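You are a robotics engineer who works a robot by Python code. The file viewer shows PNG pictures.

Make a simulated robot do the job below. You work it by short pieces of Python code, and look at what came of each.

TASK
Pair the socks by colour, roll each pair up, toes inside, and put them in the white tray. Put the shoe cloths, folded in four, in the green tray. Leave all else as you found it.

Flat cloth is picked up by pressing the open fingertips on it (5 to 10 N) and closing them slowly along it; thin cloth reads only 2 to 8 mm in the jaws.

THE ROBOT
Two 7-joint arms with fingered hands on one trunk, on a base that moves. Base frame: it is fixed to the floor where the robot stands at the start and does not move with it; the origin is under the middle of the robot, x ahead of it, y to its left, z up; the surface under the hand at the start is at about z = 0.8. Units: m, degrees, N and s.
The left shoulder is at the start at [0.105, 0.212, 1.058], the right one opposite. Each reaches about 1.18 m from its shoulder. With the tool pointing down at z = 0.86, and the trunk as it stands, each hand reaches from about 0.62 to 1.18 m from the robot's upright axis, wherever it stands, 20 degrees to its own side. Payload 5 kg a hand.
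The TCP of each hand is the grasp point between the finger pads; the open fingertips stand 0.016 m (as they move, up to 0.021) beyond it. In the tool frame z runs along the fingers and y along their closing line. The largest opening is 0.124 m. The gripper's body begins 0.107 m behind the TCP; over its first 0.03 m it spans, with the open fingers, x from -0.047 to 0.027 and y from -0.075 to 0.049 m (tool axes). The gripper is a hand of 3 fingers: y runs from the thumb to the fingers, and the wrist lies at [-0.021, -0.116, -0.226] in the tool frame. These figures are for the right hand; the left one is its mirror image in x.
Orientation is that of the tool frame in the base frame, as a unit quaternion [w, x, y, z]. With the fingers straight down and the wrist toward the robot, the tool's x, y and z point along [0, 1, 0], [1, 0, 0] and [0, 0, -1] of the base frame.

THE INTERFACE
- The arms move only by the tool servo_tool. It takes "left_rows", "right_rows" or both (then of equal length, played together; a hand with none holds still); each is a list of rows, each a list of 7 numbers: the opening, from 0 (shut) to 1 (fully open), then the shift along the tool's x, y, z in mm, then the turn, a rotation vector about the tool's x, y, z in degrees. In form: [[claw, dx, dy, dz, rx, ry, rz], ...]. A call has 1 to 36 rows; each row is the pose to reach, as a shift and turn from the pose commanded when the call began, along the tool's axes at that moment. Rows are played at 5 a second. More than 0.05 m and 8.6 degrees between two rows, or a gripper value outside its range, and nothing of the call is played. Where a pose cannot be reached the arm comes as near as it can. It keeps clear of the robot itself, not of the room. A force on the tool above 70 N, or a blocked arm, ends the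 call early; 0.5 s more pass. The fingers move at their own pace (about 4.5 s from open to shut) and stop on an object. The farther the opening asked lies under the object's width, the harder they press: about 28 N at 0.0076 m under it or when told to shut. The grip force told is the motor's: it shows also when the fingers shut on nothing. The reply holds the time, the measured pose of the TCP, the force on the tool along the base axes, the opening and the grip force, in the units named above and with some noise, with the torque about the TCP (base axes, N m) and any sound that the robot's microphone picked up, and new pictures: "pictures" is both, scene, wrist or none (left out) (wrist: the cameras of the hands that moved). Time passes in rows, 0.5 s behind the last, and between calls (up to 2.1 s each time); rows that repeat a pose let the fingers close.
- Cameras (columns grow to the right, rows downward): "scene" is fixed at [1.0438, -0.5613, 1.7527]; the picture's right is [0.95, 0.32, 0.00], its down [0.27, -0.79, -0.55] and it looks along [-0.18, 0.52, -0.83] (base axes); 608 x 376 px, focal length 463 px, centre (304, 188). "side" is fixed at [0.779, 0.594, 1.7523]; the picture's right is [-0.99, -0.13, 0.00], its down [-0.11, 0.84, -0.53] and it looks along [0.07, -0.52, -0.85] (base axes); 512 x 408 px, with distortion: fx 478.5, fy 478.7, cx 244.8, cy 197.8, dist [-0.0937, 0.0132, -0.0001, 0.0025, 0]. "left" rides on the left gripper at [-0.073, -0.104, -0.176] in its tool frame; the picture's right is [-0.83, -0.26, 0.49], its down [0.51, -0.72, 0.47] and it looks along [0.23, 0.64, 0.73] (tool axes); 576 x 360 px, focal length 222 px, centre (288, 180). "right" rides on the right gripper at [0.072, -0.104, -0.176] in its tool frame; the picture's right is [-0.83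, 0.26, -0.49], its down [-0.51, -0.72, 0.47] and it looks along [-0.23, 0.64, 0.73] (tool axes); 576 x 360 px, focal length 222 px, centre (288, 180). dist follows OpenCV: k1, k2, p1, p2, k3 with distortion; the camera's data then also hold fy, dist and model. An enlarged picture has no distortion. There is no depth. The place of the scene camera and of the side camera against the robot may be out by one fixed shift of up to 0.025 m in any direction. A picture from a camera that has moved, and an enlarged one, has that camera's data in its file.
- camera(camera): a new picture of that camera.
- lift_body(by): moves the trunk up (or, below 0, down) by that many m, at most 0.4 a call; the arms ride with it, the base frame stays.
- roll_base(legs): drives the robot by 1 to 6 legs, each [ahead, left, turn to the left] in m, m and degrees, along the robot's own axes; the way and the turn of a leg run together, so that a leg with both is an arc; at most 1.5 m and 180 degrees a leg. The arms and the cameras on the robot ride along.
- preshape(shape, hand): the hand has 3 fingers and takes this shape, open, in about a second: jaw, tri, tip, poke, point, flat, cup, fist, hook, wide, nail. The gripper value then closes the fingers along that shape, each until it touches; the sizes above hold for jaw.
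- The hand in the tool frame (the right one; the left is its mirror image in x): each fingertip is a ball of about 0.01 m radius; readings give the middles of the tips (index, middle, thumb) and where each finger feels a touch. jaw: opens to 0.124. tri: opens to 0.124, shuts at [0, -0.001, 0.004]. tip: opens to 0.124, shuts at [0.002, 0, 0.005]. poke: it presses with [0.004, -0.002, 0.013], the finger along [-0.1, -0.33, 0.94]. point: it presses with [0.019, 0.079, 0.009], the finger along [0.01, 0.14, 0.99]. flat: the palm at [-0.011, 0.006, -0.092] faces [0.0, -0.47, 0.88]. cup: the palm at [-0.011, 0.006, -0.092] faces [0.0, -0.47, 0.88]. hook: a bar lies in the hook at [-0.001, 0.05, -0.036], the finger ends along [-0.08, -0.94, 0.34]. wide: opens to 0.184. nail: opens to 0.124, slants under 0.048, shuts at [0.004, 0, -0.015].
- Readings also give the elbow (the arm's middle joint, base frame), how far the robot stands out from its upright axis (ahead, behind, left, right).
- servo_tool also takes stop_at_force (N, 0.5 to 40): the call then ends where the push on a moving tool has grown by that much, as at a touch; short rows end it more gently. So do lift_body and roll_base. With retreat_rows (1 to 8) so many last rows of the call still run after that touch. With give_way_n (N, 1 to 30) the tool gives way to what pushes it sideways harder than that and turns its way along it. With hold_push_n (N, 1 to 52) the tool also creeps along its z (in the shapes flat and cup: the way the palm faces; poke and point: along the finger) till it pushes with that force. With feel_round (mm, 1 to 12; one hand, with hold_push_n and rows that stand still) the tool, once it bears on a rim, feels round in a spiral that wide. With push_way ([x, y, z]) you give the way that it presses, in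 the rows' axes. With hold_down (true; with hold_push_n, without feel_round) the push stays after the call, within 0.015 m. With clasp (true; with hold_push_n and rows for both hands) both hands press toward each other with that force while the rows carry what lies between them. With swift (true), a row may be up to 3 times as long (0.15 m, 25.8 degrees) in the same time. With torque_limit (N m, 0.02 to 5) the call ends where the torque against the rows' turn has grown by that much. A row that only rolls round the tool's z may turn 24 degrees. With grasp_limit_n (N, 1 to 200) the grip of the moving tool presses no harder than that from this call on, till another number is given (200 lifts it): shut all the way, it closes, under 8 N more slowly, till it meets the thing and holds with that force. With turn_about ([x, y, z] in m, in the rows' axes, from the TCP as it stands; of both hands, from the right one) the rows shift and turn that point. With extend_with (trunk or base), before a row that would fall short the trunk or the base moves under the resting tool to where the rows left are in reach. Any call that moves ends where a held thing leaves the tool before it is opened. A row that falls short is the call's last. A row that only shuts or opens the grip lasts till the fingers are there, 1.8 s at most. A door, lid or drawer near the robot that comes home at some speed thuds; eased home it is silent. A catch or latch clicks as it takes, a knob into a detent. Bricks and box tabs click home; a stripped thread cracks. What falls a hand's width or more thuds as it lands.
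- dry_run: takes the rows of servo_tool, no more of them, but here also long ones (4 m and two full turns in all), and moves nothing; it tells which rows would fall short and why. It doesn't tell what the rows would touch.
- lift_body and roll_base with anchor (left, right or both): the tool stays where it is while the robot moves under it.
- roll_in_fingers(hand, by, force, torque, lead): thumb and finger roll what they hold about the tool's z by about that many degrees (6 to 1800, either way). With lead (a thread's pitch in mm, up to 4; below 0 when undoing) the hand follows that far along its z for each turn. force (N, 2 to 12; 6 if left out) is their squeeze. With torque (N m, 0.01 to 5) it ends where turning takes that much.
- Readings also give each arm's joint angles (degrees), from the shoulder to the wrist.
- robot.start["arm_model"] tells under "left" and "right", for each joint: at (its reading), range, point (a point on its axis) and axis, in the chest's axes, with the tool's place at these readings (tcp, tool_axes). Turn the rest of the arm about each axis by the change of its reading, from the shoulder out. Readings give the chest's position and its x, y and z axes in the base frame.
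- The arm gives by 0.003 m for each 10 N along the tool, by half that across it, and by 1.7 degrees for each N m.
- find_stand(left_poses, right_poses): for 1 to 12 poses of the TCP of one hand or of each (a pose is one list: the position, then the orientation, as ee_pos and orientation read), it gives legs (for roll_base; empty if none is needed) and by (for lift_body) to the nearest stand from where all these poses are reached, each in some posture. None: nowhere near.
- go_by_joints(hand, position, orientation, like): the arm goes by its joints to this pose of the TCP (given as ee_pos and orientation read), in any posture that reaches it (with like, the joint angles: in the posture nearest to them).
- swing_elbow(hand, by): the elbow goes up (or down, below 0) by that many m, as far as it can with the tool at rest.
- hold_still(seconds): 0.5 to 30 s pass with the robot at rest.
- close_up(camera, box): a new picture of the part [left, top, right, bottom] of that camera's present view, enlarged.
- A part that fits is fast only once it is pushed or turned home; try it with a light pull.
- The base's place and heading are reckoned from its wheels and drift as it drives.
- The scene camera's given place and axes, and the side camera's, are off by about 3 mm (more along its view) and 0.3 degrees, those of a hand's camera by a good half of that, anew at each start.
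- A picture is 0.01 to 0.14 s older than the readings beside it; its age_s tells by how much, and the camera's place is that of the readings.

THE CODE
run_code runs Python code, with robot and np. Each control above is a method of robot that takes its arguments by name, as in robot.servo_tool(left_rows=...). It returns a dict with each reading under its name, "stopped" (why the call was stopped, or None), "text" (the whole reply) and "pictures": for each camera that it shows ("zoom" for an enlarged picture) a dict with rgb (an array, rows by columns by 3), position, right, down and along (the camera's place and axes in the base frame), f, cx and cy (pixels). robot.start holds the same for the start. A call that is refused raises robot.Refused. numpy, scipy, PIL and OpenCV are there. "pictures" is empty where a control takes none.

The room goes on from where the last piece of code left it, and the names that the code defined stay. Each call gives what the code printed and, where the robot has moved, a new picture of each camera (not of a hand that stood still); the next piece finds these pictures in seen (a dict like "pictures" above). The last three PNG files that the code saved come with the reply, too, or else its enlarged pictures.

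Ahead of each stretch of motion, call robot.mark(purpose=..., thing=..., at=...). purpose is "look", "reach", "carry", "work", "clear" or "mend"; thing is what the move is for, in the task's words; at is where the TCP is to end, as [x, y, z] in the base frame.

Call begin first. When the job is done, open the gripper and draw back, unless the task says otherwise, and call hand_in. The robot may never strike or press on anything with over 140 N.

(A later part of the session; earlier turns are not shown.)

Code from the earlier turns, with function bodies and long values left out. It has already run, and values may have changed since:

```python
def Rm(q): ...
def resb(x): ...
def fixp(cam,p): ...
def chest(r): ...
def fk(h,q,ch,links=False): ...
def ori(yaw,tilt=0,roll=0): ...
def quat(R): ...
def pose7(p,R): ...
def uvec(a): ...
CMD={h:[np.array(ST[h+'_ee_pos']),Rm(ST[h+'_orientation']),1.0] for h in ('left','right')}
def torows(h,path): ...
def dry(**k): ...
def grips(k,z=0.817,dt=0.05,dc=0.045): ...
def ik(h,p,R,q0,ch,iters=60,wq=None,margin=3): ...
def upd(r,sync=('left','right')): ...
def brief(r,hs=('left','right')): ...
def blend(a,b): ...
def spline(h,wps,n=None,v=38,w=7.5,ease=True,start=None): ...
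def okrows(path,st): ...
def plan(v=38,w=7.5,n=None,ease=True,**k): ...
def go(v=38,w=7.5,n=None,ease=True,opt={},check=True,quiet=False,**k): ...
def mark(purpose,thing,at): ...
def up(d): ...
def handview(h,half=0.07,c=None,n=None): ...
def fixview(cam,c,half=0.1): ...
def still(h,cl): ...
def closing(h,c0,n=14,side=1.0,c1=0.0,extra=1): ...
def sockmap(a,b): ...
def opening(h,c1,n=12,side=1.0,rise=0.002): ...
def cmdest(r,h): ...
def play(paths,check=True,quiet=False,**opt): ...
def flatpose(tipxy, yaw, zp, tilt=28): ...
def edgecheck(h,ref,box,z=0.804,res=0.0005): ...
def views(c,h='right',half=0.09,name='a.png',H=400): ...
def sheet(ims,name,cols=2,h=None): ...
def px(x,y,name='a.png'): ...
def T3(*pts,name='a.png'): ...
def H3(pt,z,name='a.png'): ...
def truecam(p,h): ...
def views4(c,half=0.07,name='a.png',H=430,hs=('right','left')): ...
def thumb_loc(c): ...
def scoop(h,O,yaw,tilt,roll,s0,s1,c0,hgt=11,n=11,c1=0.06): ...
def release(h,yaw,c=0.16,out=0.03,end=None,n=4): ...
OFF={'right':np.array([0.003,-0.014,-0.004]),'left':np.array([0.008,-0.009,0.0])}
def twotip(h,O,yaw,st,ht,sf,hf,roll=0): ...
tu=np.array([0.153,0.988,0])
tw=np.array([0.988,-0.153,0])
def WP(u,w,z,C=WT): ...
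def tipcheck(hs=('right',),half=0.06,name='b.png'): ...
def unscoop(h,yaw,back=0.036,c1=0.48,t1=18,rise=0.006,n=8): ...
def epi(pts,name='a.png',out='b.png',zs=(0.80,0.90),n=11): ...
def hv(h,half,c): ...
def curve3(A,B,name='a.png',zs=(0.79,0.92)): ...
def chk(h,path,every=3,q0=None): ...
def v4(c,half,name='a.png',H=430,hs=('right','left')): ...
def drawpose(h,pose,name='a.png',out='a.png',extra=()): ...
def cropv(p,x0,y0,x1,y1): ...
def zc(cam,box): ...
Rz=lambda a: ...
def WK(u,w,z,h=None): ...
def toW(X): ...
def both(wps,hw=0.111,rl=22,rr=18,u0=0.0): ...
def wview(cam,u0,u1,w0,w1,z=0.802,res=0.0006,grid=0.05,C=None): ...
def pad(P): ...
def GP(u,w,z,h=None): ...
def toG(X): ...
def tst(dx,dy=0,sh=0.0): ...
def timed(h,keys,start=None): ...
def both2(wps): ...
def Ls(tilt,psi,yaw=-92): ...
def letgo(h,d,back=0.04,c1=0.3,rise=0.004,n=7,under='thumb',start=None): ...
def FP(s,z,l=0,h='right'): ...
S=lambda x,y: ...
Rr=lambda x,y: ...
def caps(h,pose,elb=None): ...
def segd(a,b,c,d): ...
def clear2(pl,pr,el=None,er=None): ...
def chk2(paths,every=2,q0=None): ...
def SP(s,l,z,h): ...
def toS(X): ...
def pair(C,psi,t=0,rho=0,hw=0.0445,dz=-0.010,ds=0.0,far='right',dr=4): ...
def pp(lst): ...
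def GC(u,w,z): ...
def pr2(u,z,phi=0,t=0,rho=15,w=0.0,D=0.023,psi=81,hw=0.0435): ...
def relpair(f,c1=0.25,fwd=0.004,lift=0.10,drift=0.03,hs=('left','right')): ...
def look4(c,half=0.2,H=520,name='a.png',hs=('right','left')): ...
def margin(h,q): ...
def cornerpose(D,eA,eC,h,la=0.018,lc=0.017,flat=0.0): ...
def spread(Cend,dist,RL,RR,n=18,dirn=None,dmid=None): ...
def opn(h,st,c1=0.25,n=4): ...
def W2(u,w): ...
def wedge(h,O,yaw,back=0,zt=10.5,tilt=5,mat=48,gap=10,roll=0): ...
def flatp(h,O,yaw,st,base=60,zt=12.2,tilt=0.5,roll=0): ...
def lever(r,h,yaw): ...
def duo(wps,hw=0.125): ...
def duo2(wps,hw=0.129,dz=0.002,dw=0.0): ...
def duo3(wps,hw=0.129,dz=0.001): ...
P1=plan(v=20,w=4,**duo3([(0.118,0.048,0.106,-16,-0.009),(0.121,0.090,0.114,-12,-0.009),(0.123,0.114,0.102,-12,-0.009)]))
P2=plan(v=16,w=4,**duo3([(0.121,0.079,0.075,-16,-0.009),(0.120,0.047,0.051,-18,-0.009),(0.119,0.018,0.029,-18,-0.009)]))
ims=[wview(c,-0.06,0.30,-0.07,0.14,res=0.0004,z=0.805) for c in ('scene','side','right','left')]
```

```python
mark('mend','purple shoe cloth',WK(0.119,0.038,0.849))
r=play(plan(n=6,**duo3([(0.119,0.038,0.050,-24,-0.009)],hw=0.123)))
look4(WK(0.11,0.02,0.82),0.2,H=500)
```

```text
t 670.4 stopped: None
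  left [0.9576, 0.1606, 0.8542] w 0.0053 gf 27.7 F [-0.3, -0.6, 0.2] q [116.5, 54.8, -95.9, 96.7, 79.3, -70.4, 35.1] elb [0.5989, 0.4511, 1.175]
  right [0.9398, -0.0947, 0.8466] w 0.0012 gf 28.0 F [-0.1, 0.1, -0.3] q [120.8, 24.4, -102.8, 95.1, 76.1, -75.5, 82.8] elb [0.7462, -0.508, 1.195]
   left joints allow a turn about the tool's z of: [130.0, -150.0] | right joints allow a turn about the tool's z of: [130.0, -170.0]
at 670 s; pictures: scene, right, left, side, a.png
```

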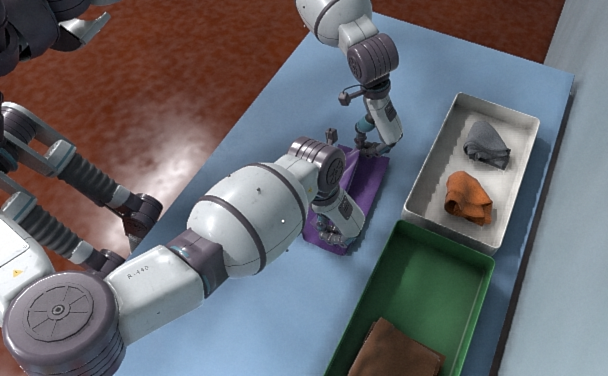

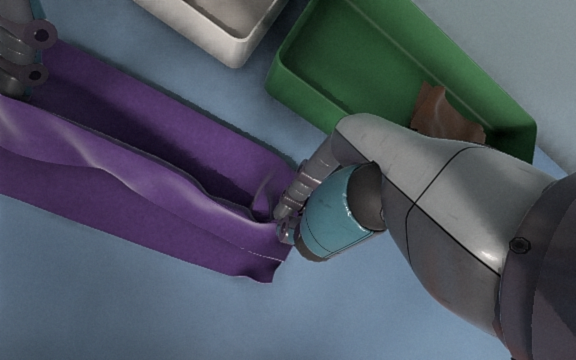

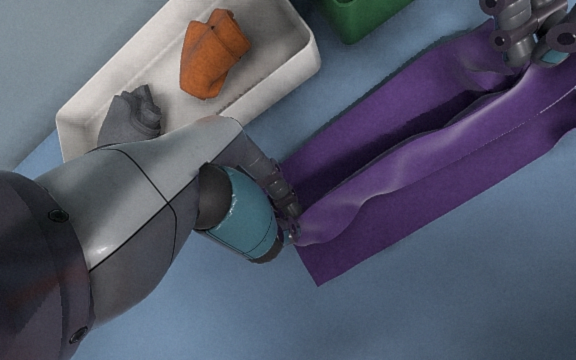

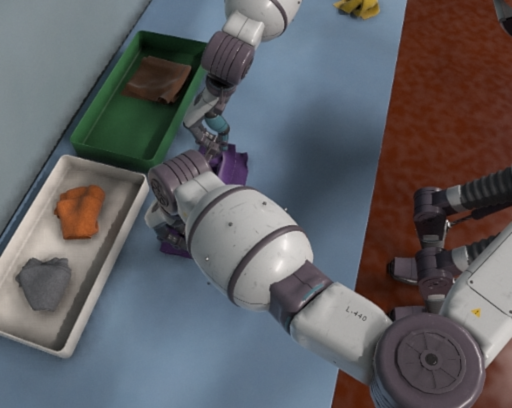

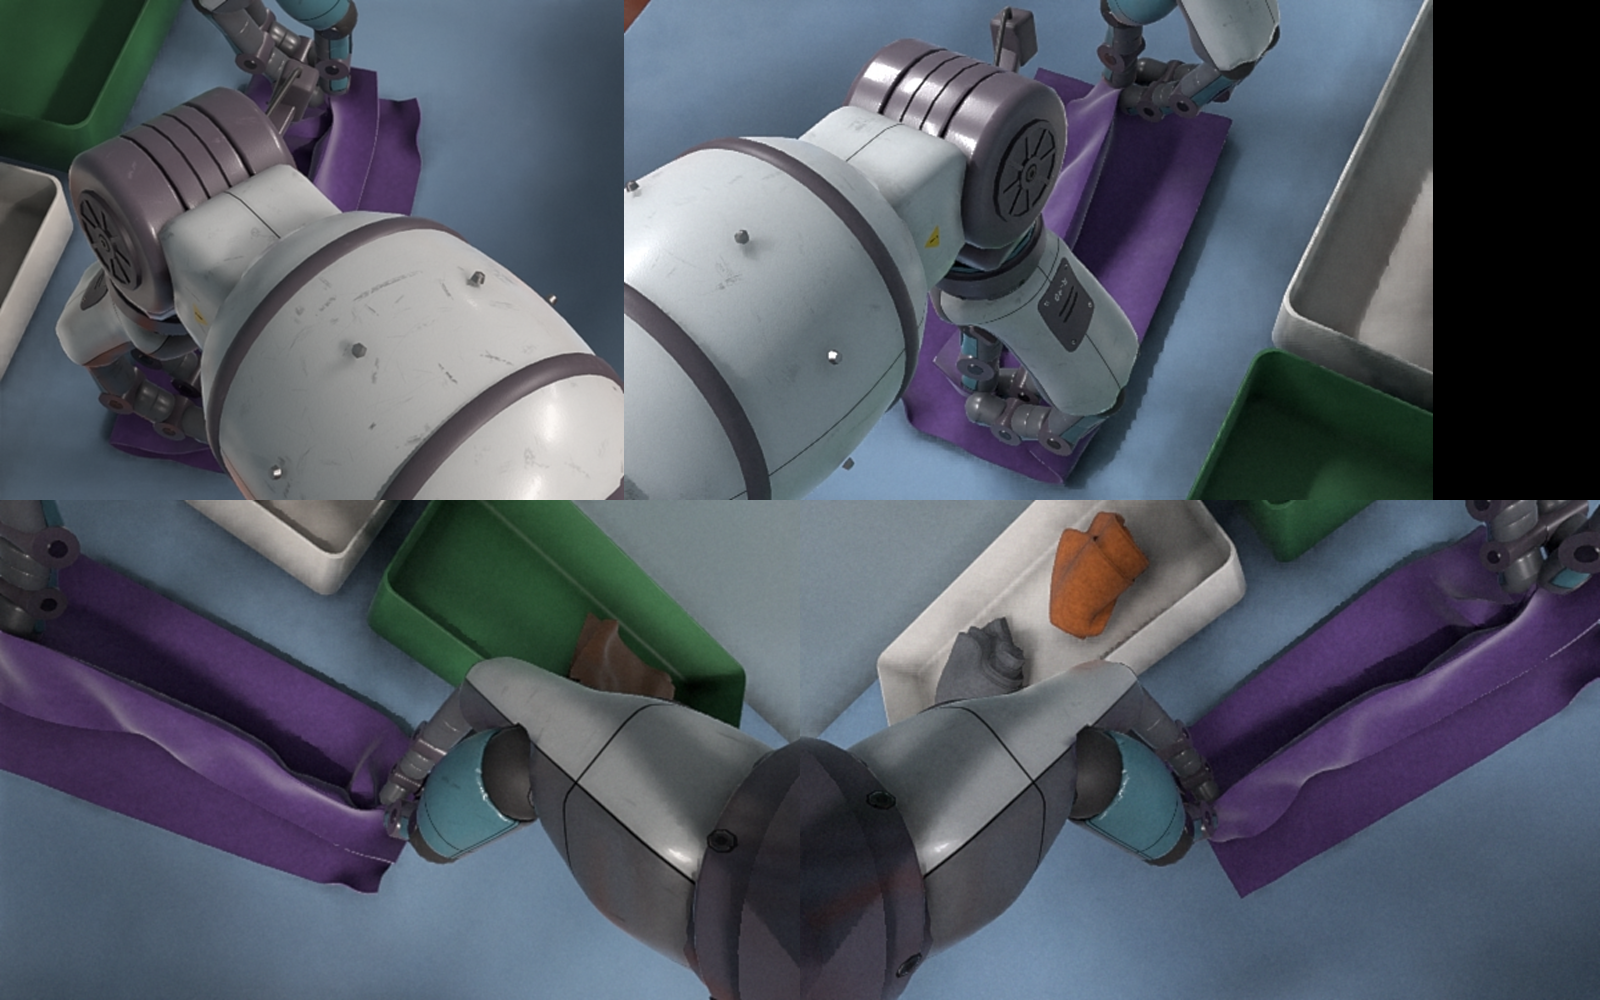

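```python
V=[hv('right',0.13,WK(0.13,0.015,0.825)),hv('left',0.13,WK(0.13,0.015,0.825))]
sheet(V,'a.png',h=600)
```

```text
at 670 s; pictures: a.png
```

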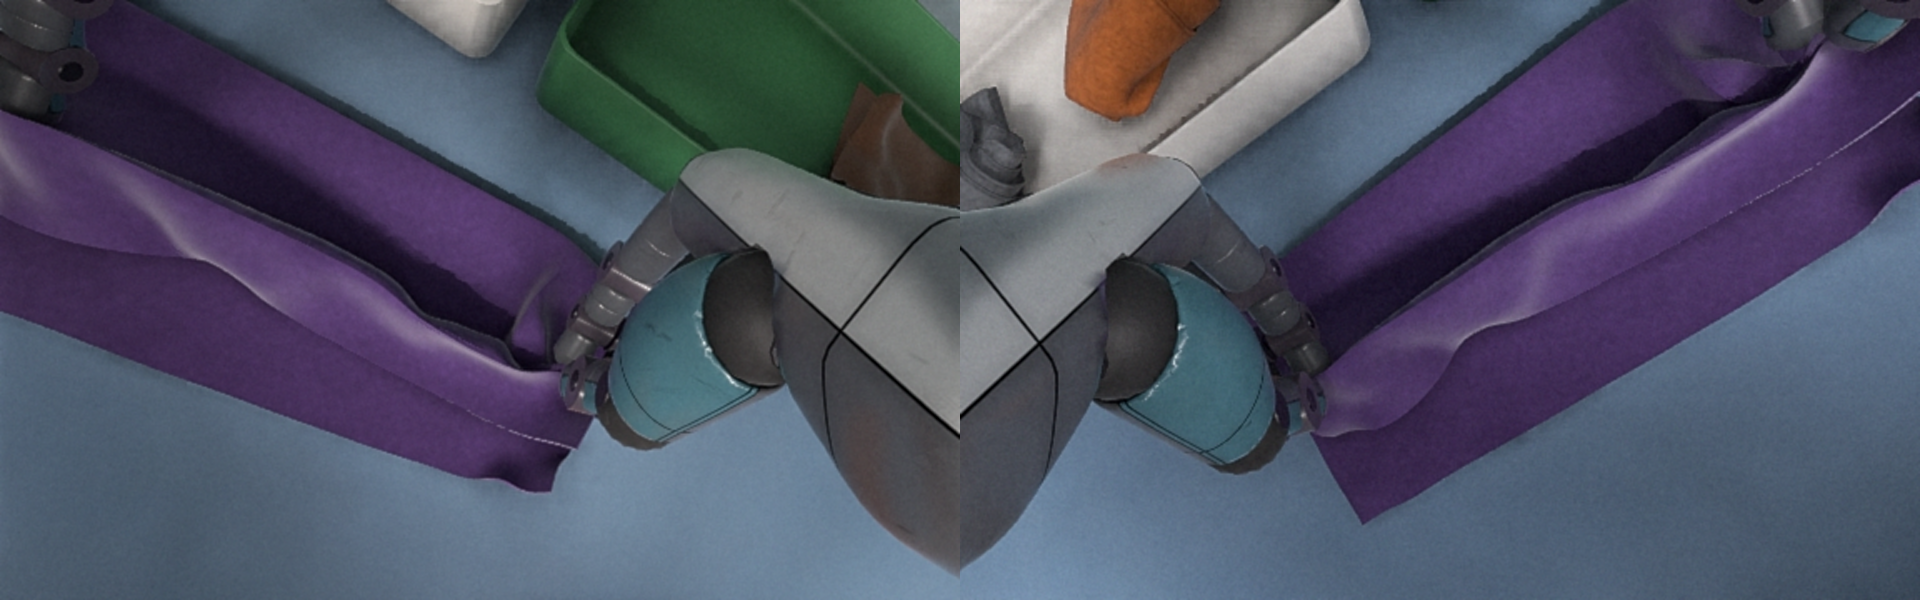

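```python
for pts in [((200,259),(1476,331)),((260,299),(1545,309)),((60,240),(1405,415)),((575,448),)]:
    if len(pts)>1:
        X,e=T3(*pts); print(e,toW(X))
```

```text
[0.001 0.001] [162.7  16.6  28.6]
[0.0001 0.0001] [134.6  12.1  31.9]
[0.0008 0.0008] [210.9  -1.3  15.6]
at 670 s; pictures: none, as the robot has not moved
```

```python
mark('work','purple shoe cloth',WK(0.119,0.015,0.829))
r=play(plan(n=9,**duo3([(0.119,0.021,0.046,-24,-0.009),(0.119,0.012,0.039,-24,-0.009),(0.119,0.015,0.029,-24,-0.009)],hw=0.125)))
ims=[wview(c,-0.06,0.30,-0.07,0.14,res=0.0004,z=0.805) for c in ('scene','side','right','left')]
sheet(ims,'b.png',h=500)
```

```text
t 672.6 stopped: None
  left [0.9359, 0.1659, 0.8326] w 0.0053 gf 27.5 F [-0.2, -0.6, 0.4] q [115.5, 56.8, -97.6, 99.7, 77.6, -68.3, 36.7] elb [0.5849, 0.4621, 1.171]
  right [0.9172, -0.0937, 0.8247] w 0.0012 gf 28.2 F [0.0, 0.2, 0.0] q [119.6, 24.9, -104.0, 98.1, 73.9, -74.7, 86.0] elb [0.7441, -0.5131, 1.1858]
   left joints allow a turn about the tool's z of: [180.0, -160.0] | right joints allow a turn about the tool's z of: [130.0, -210.0]
at 673 s; pictures: scene, right, left, side, b.png
```

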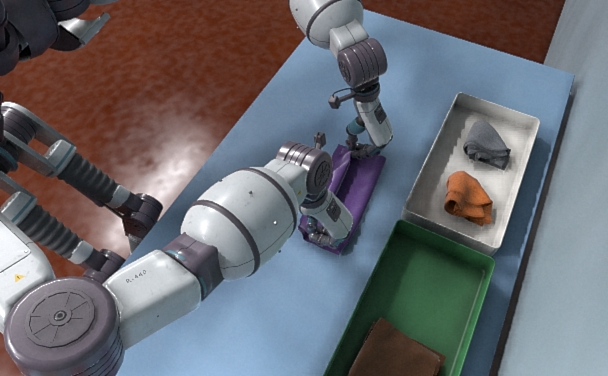

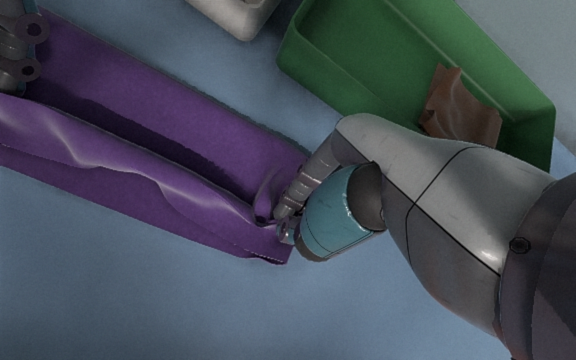

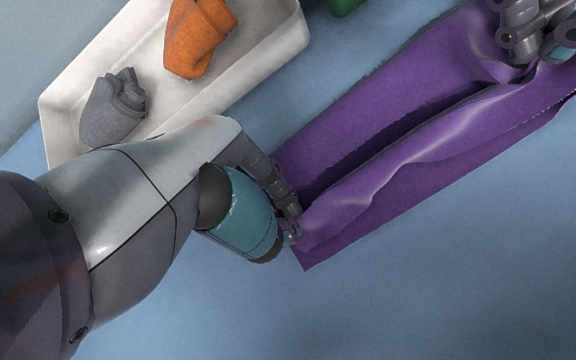

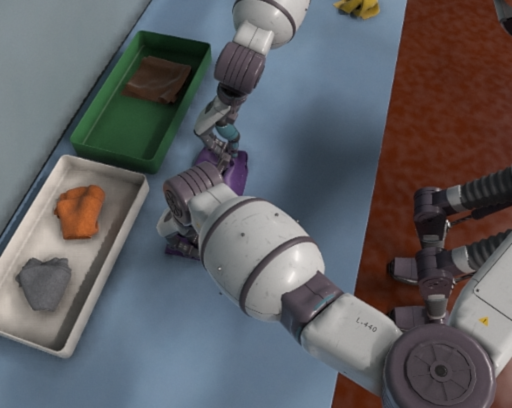

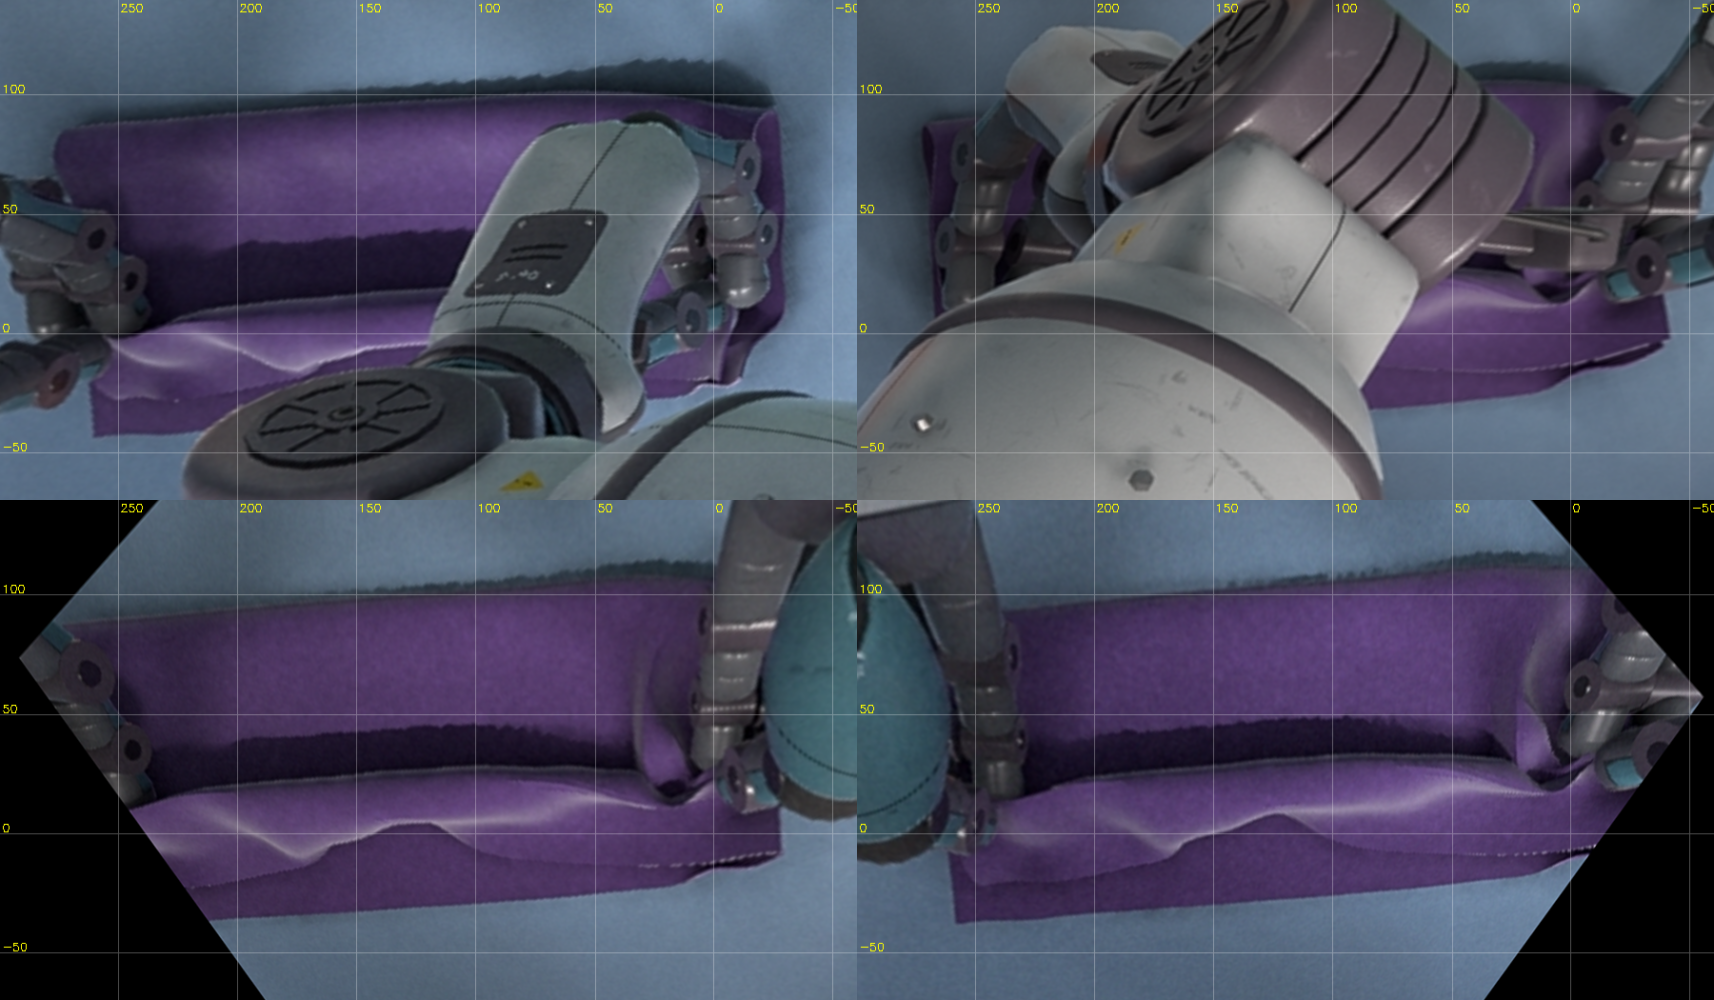

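```python
def relsweep(f,c1=0.22,sweep=0.026,out=0.005,lift=0.10,R1=None,sd=None):
    o={}
    for h,s in (('left',1),('right',-1)):
        p,R,_=CMD[h]; a=[]; e=(tu if sd is None else sd)*s
        for k in (0.2,0.4,0.6,0.8,1.0):
            a.append((p+f*(0.062*c1*k*0.9+0.004*k)+up(0.002*k*k),R,c1*k))
        p1=a[-1][0]; Re=R if R1 is None else R1[h]
        b=timed(h,[(3,p1+f*sweep*0.6+e*out*0.6,R,c1+0.01),(5,p1+f*sweep+e*out+up(0.004),R,c1+0.02),(11,p1+f*(sweep+0.012)+e*out+up(lift),Re,0.3)],start=a[-1])
        o[h]=a+b
    return o
P=relsweep(-tw,R1={'left':ori(-14,-6,0),'right':ori(4,-6,0)})
chk2(P,every=4)
mark('clear','purple shoe cloth',WK(0.119,-0.04,0.93))
r=play(P)
ims=[wview(c,-0.06,0.30,-0.07,0.14,res=0.0004,z=0.805) for c in ('scene','side','right','left')]
sheet(ims,'b.png',h=500)
```

```text
0 (np.float64(0.063), 8, 8) {'left': (0, 0, 100), 'right': (0, 0, 98)}
4 (np.float64(0.063), 8, 8) {'left': (0, 0, 102), 'right': (0, 0, 100)}
8 (np.float64(0.072), 8, 8) {'left': (0, 0, 105), 'right': (0, 0, 103)}
12 (np.float64(0.085), 8, 8) {'left': (0, 0, 113), 'right': (0, 0, 112)}
15 (np.float64(0.101), 8, 8) {'left': (0, 0, 119), 'right': (0, 0, 119)}
{'left': array([120.,  72., -94., 120.,  69., -62.,  39.]), 'right': array([ 128.,   30., -104.,  119.,   60.,  -77.,   91.])}
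t 676.4 stopped: None
  left [0.8828, 0.1793, 0.9354] w 0.0369 gf 0.1 F [0.0, -0.6, 0.1] q [119.9, 72.2, -93.2, 119.9, 69.2, -61.7, 39.1] elb [0.475, 0.525, 1.1948]
  right [0.8628, -0.0902, 0.9263] w 0.0357 gf 0.1 F [0.0, -0.3, -0.5] q [128.6, 29.5, -103.8, 119.1, 60.1, -77.2, 91.5] elb [0.7251, -0.548, 1.2529]
   left joints allow a turn about the tool's z of: [200.0, -130.0] | right joints allow a turn about the tool's z of: [120.0, -240.0]
at 676 s; pictures: scene, right, left, side, b.png
```

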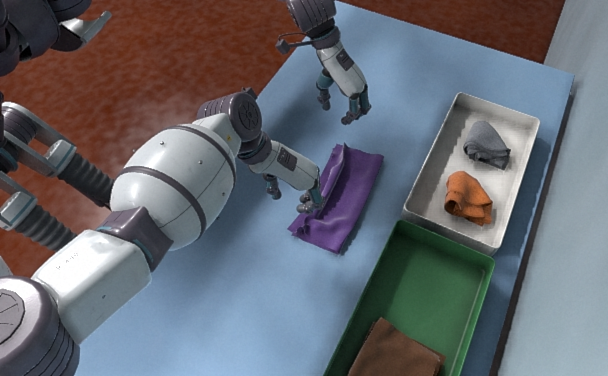

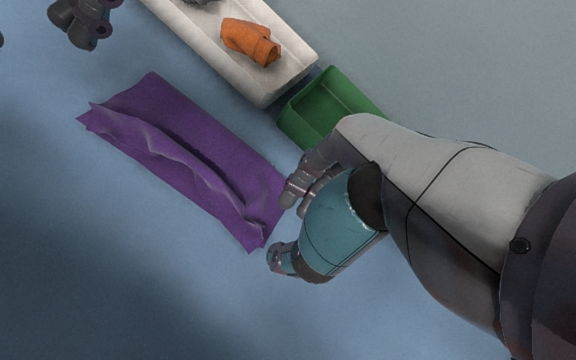

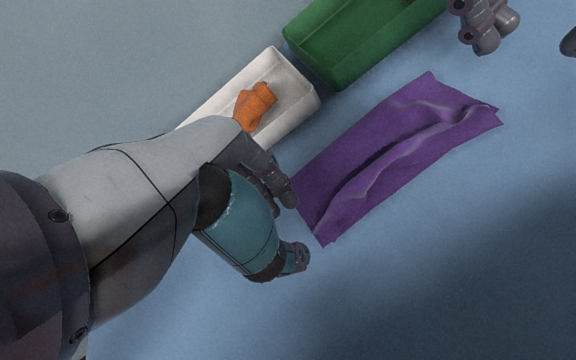

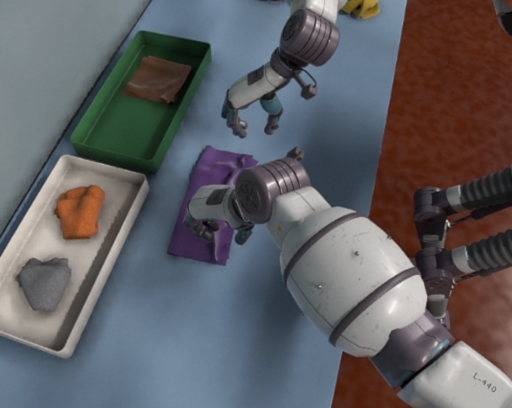

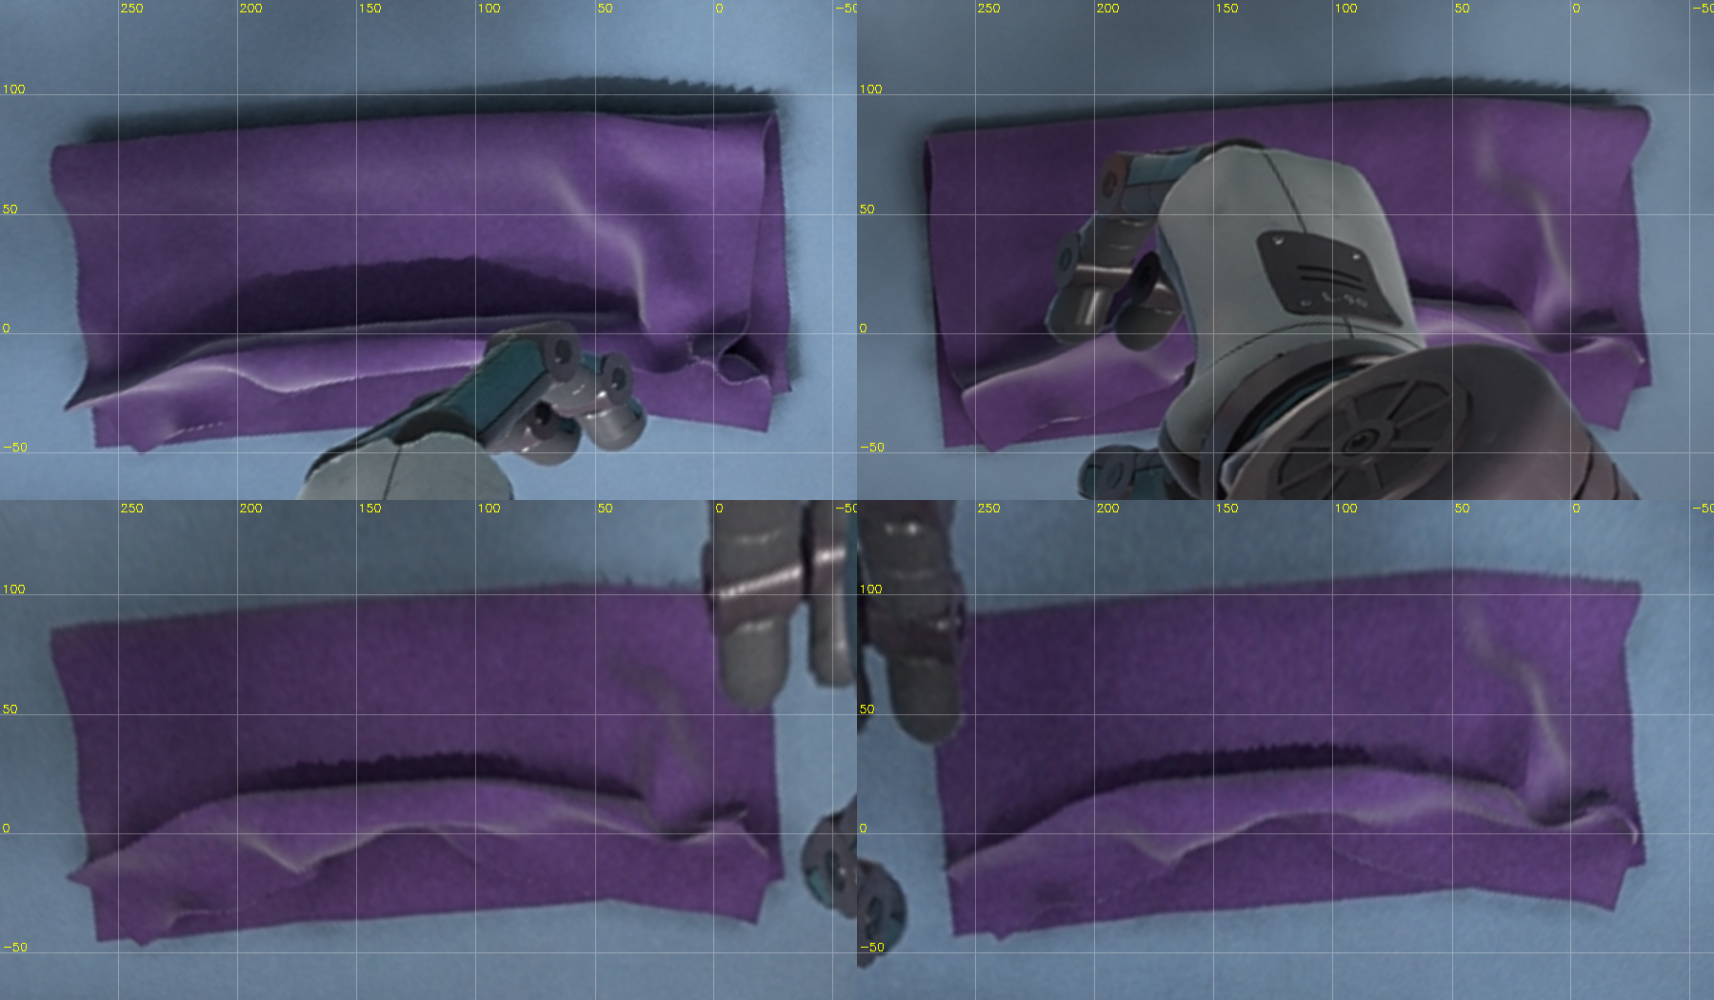

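```python
look4(WK(0.12,0.0,0.81),0.16,H=560)
```

```text
at 676 s; pictures: a.png
```

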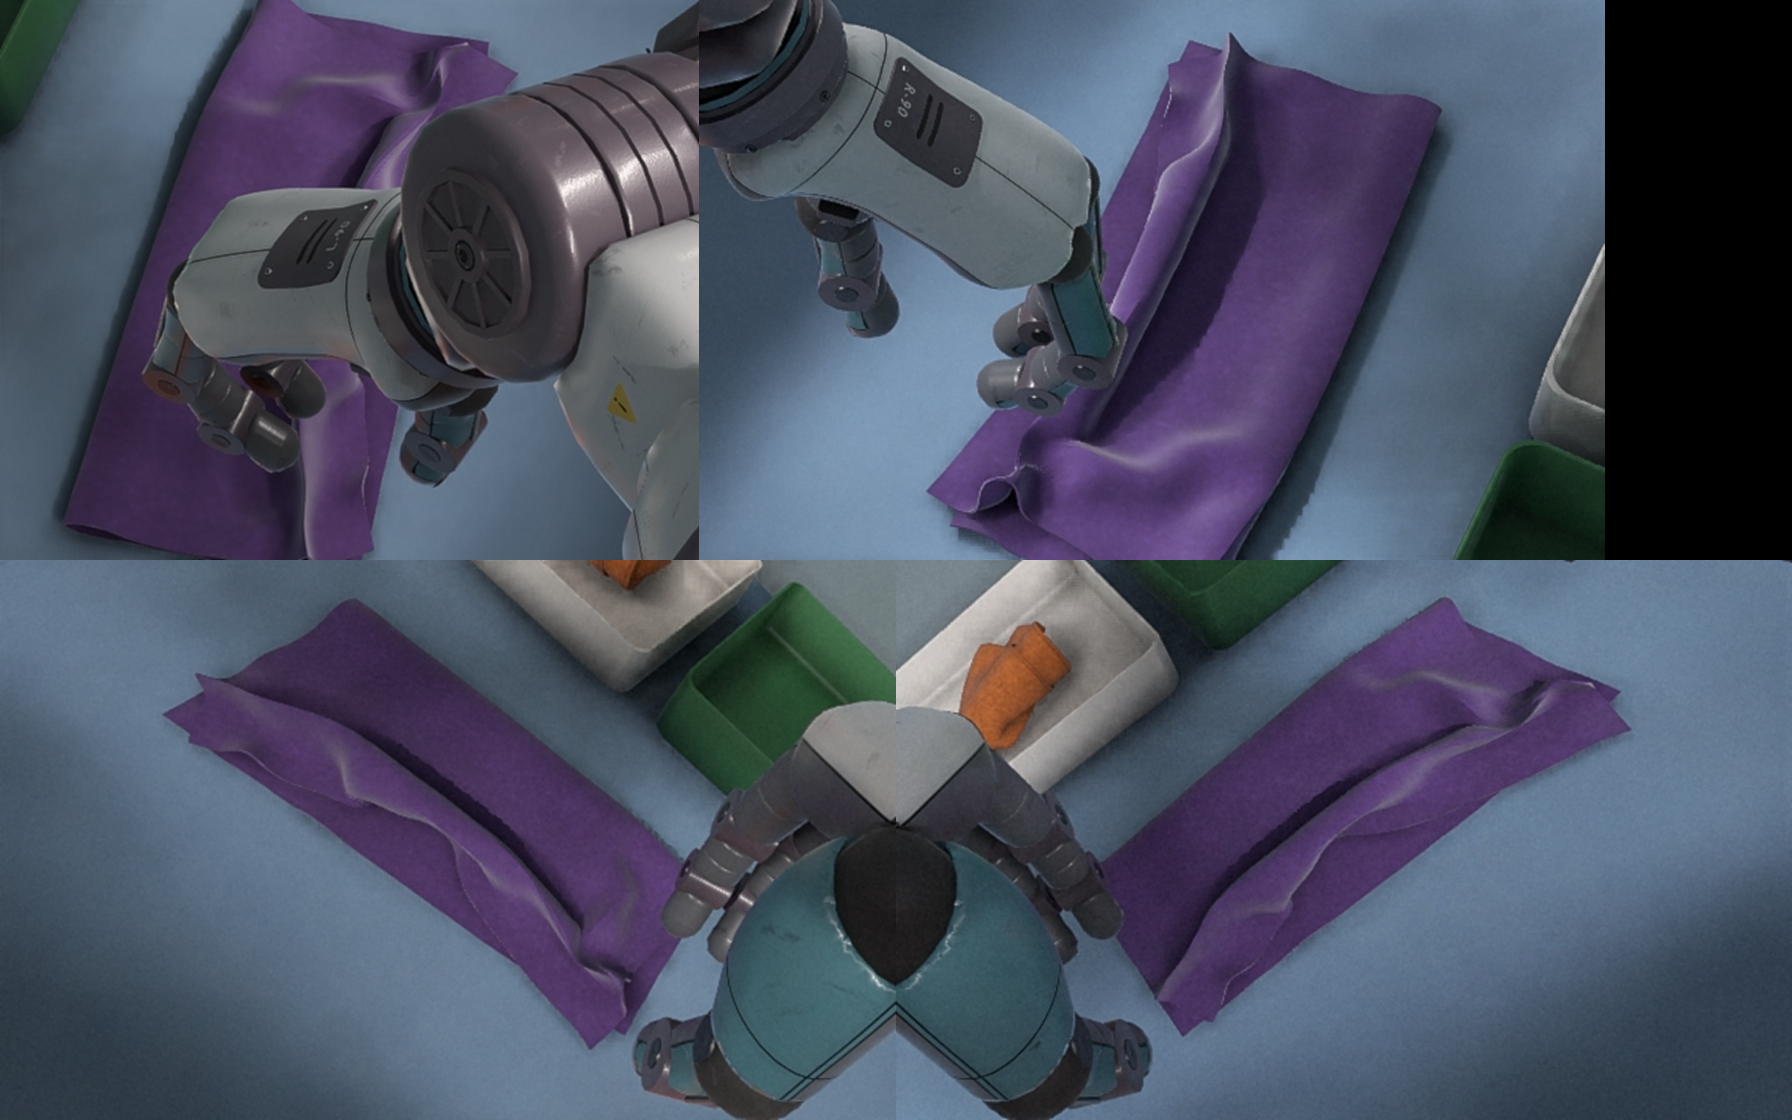

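```python
PL=flatp('left',W2(222,-29),-5.5,0,base=61,zt=14.4,tilt=1.0,roll=-8)
PR=flatp('right',W2(24,-18),-5.5,0,base=61,zt=14.4,tilt=1.0,roll=8)
drawpose('left',PL,extra=[('right',PR)],out='c.png')
hov=lambda P,dz:(P[0]+up(dz),P[1],P[2])
P=plan(v=22,left=[hov(PL,0.05),hov(PL,0.006)],right=[hov(PR,0.05),hov(PR,0.006)])
print(len(P['left']),PL[2]); chk2(P,every=2)
```

```text
8 0.32265555790865247
0 (np.float64(0.097), 8, 8) {'left': (0, 0, 119), 'right': (0, 0, 118)}
2 (np.float64(0.07), 8, 8) {'left': (0, 0, 117), 'right': (0, 0, 115)}
4 (np.float64(0.062), 8, 8) {'left': (0, 0, 116), 'right': (0, 0, 114)}
6 (np.float64(0.062), 8, 8) {'left': (0, 0, 115), 'right': (0, 0, 113)}
7 (np.float64(0.062), 8, 8) {'left': (0, 0, 114), 'right': (0, 0, 112)}
{'left': array([108.,  68., -96., 115.,  51., -46.,  60.]), 'right': array([ 118.,   26., -108.,  113.,   40.,  -73.,  109.])}
at 676 s; pictures: c.png
```

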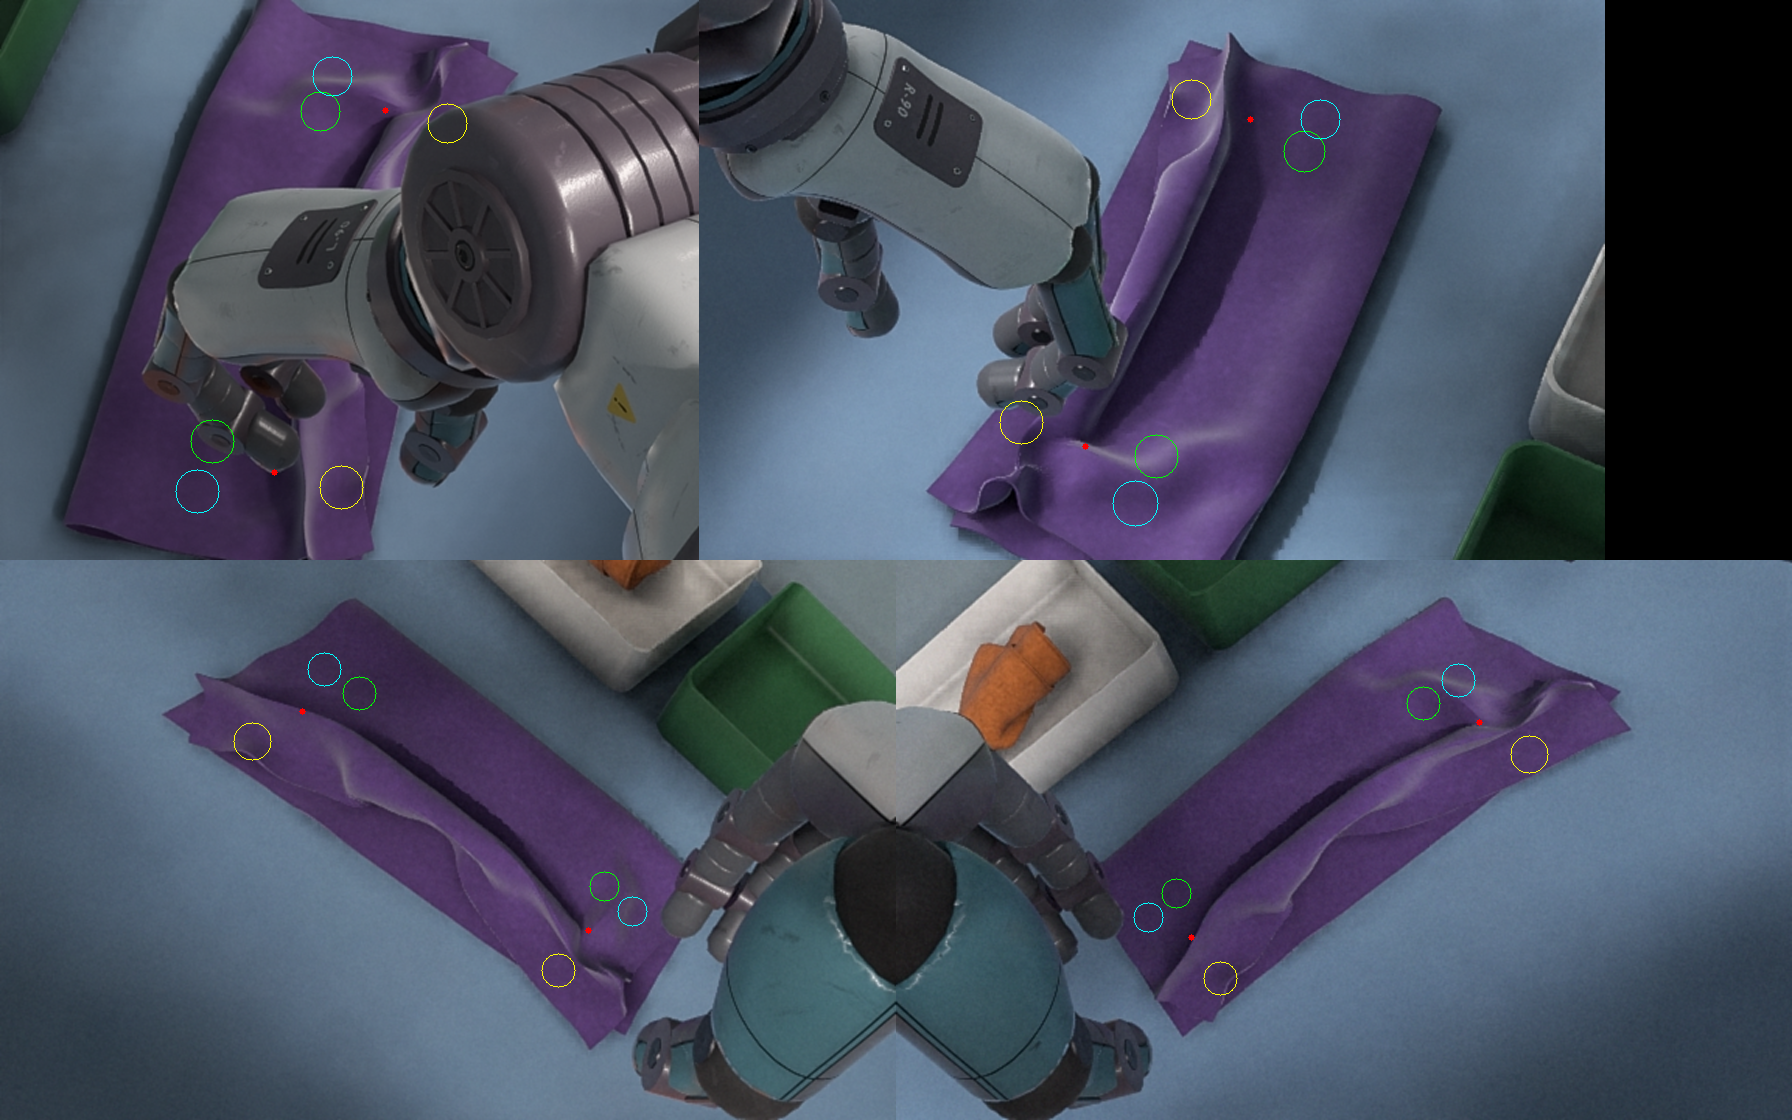

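```python
PL=flatp('left',W2(218,-28),-5.5,0,base=61,zt=14.4,tilt=1.0,roll=-8)
PR=flatp('right',W2(26,-19),-5.5,0,base=61,zt=14.4,tilt=1.0,roll=8)
P=plan(v=20,left=[hov(PL,0.05),hov(PL,0.005)],right=[hov(PR,0.05),hov(PR,0.005)])
mark('mend','purple shoe cloth',WK(0.122,0.007,0.818))
r=play(P)
r=play({h:[tuple(CMD[h])]*3 for h in ('left','right')},hold_push_n=4)
print(r['text'][:1500]); print(lever(r,'left',-5.5),lever(r,'right',-5.5))
```

```text
t 678.6 stopped: None
  left [0.9282, 0.1442, 0.8231] w 0.0394 gf 0.1 F [0.3, -0.2, 1.6] q [108.3, 67.2, -96.0, 114.7, 50.5, -46.6, 60.0] elb [0.5081, 0.5079, 1.1499]
  right [0.9097, -0.0592, 0.8188] w 0.0384 gf 0.0 F [0.1, -0.1, -0.3] q [117.6, 25.8, -107.9, 112.7, 39.6, -73.5, 108.8] elb [0.7399, -0.5201, 1.1682]
   left joints allow a turn about the tool's z of: [210.0, -130.0] | right joints allow a turn about the tool's z of: [90.0, -80.0]
t 679.5 stopped: None
  left [0.9283, 0.1438, 0.8227] w 0.0394 gf 0.0 F [0.4, -0.5, 2.1] q [108.2, 67.1, -95.9, 114.7, 50.2, -46.7, 60.2] elb [0.5081, 0.5079, 1.1499]
  right [0.9094, -0.0587, 0.8148] w 0.0387 gf 0.0 F [0.3, 0.2, 3.7] q [117.2, 25.7, -108.0, 112.5, 39.1, -73.5, 109.0] elb [0.7399, -0.519, 1.1649]
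   left_mean force: [0.34, -0.05, 2.49] | right_mean force: [0.17, -0.11, 0.42] | left joints allow a turn about the tool's z of: [210.0, -130.0] | right joints allow a turn about the tool's z of: [90.0, -80.0]
time_s: 679.5
left_ee_pos: [0.9283, 0.1438, 0.8227]
left_orientation: [0.051, 0.739, 0.67, -0.045]
left_contact_force: [0.4, -0.5, 2.1]
left_mean force: [0.34, -0.05, 2.49]
left_ft_torque: [0.05, -0.04, 0.0]
left_width: 0.0394
left_gripper_force: 0.0
left_shape: jaw
left_fingertips: [[-0.0082, 0.03, 0.0049], [0.0157, 0.0292, 0.005], [-0.0001, -0.0309, 0.0029]]
left_joint angles: [108.2, 67.1, -95.9, 114.7, 50.2, -46.7, 60.2]
left_elbow: [0.5081, 0.5079, 1.1499]
right_ee_pos: [0.9094, -0.0587, 0.8148]
right_orientation: [-0.038, 0.738, 0.671, 0.059]
right_contact_force: [0.3, 0.2, 3.7]
right_mean force: [0.17, -0.11, 0.42]
right_ft_torque: [0.01, -0.05, 0.02]
right_width: 0.0387
right_gripper_force: 0.0
right_shape: jaw
right_fingertips: [[0.0099, 0.0286, 0.0056], [-0.016, 0.029, 0.0048], [0.0004, -0.03, 0.0032]]
right_joint angles: [117.2, 25.7, -108.0, 112.5, 39.1, -73.5, 109.0]
right_elbow: [0.7399, -0.519, 1.1649]
left joints allow a turn about the tool's z of: [210.0, -130.0]
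right joints allow a turn about the tool's z of: [90.0, -80.0]
trunk travel left (down, up): [-0.393, 0.17]
robot x, y, heading: [0.2147, -0.1296, -0.1]
stands out: [0.79, 0.27, 0.72, 0.47]
chest position: [0.2773, -0.1311, 1.2089]
chest axes: [[0.8652, 0.0005, -0.5014], [-0.0005, 1.0, 0.0], [0.5014, 0.0002, 0.8652]]
(13, 2.1) (12, 3.7)
at 680 s; pictures: scene, right, left, side
```

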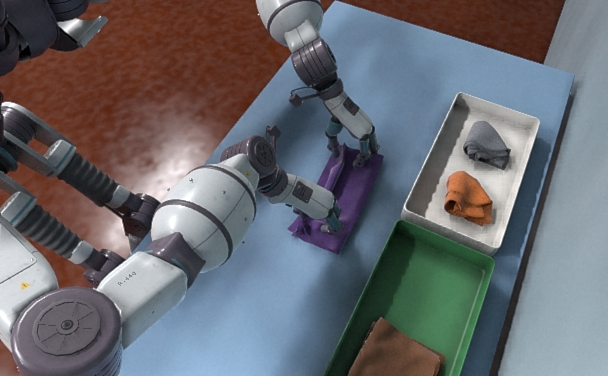

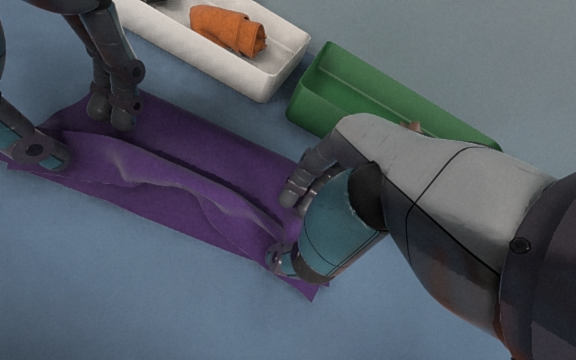

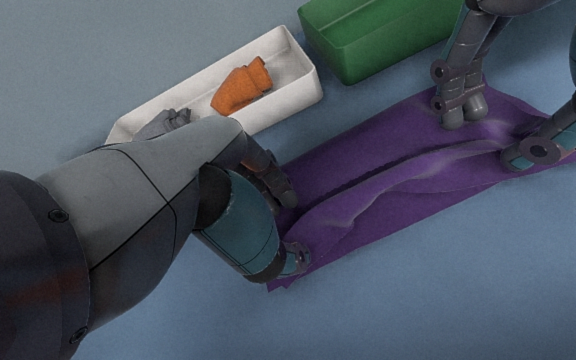

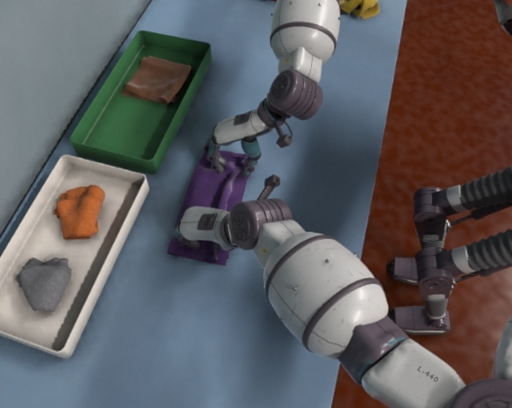

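```python
mark('mend','purple shoe cloth',WK(0.122,0.022,0.818))
r=play({h:closing(h,0.3227,n=9,side=-1,c1=0.565,extra=1) for h in ('left','right')},hold_push_n=4)
print(lever(r,'left',-5.5),lever(r,'right',-5.5))
ims=[wview(c,-0.06,0.30,-0.07,0.14,res=0.0004,z=0.805) for c in ('scene','side','right','left')]
sheet(ims,'b.png',h=500)
```

```text
t 682.1 stopped: None
  left [0.9429, 0.142, 0.8227] w 0.0716 gf 0.0 F [0.4, 0.2, 4.0] q [108.1, 65.8, -95.4, 112.7, 50.9, -46.3, 59.3] elb [0.518, 0.502, 1.1479]
  right [0.9239, -0.0595, 0.8145] w 0.0713 gf 0.0 F [-0.3, -0.3, 4.3] q [117.0, 25.5, -107.6, 110.6, 39.3, -72.5, 107.6] elb [0.7401, -0.518, 1.1639]
   left joints allow a turn about the tool's z of: [200.0, -130.0] | right joints allow a turn about the tool's z of: [90.0, -80.0]
(39, 4.0) (49, 4.3)
at 682 s; pictures: scene, right, left, side, b.png
```

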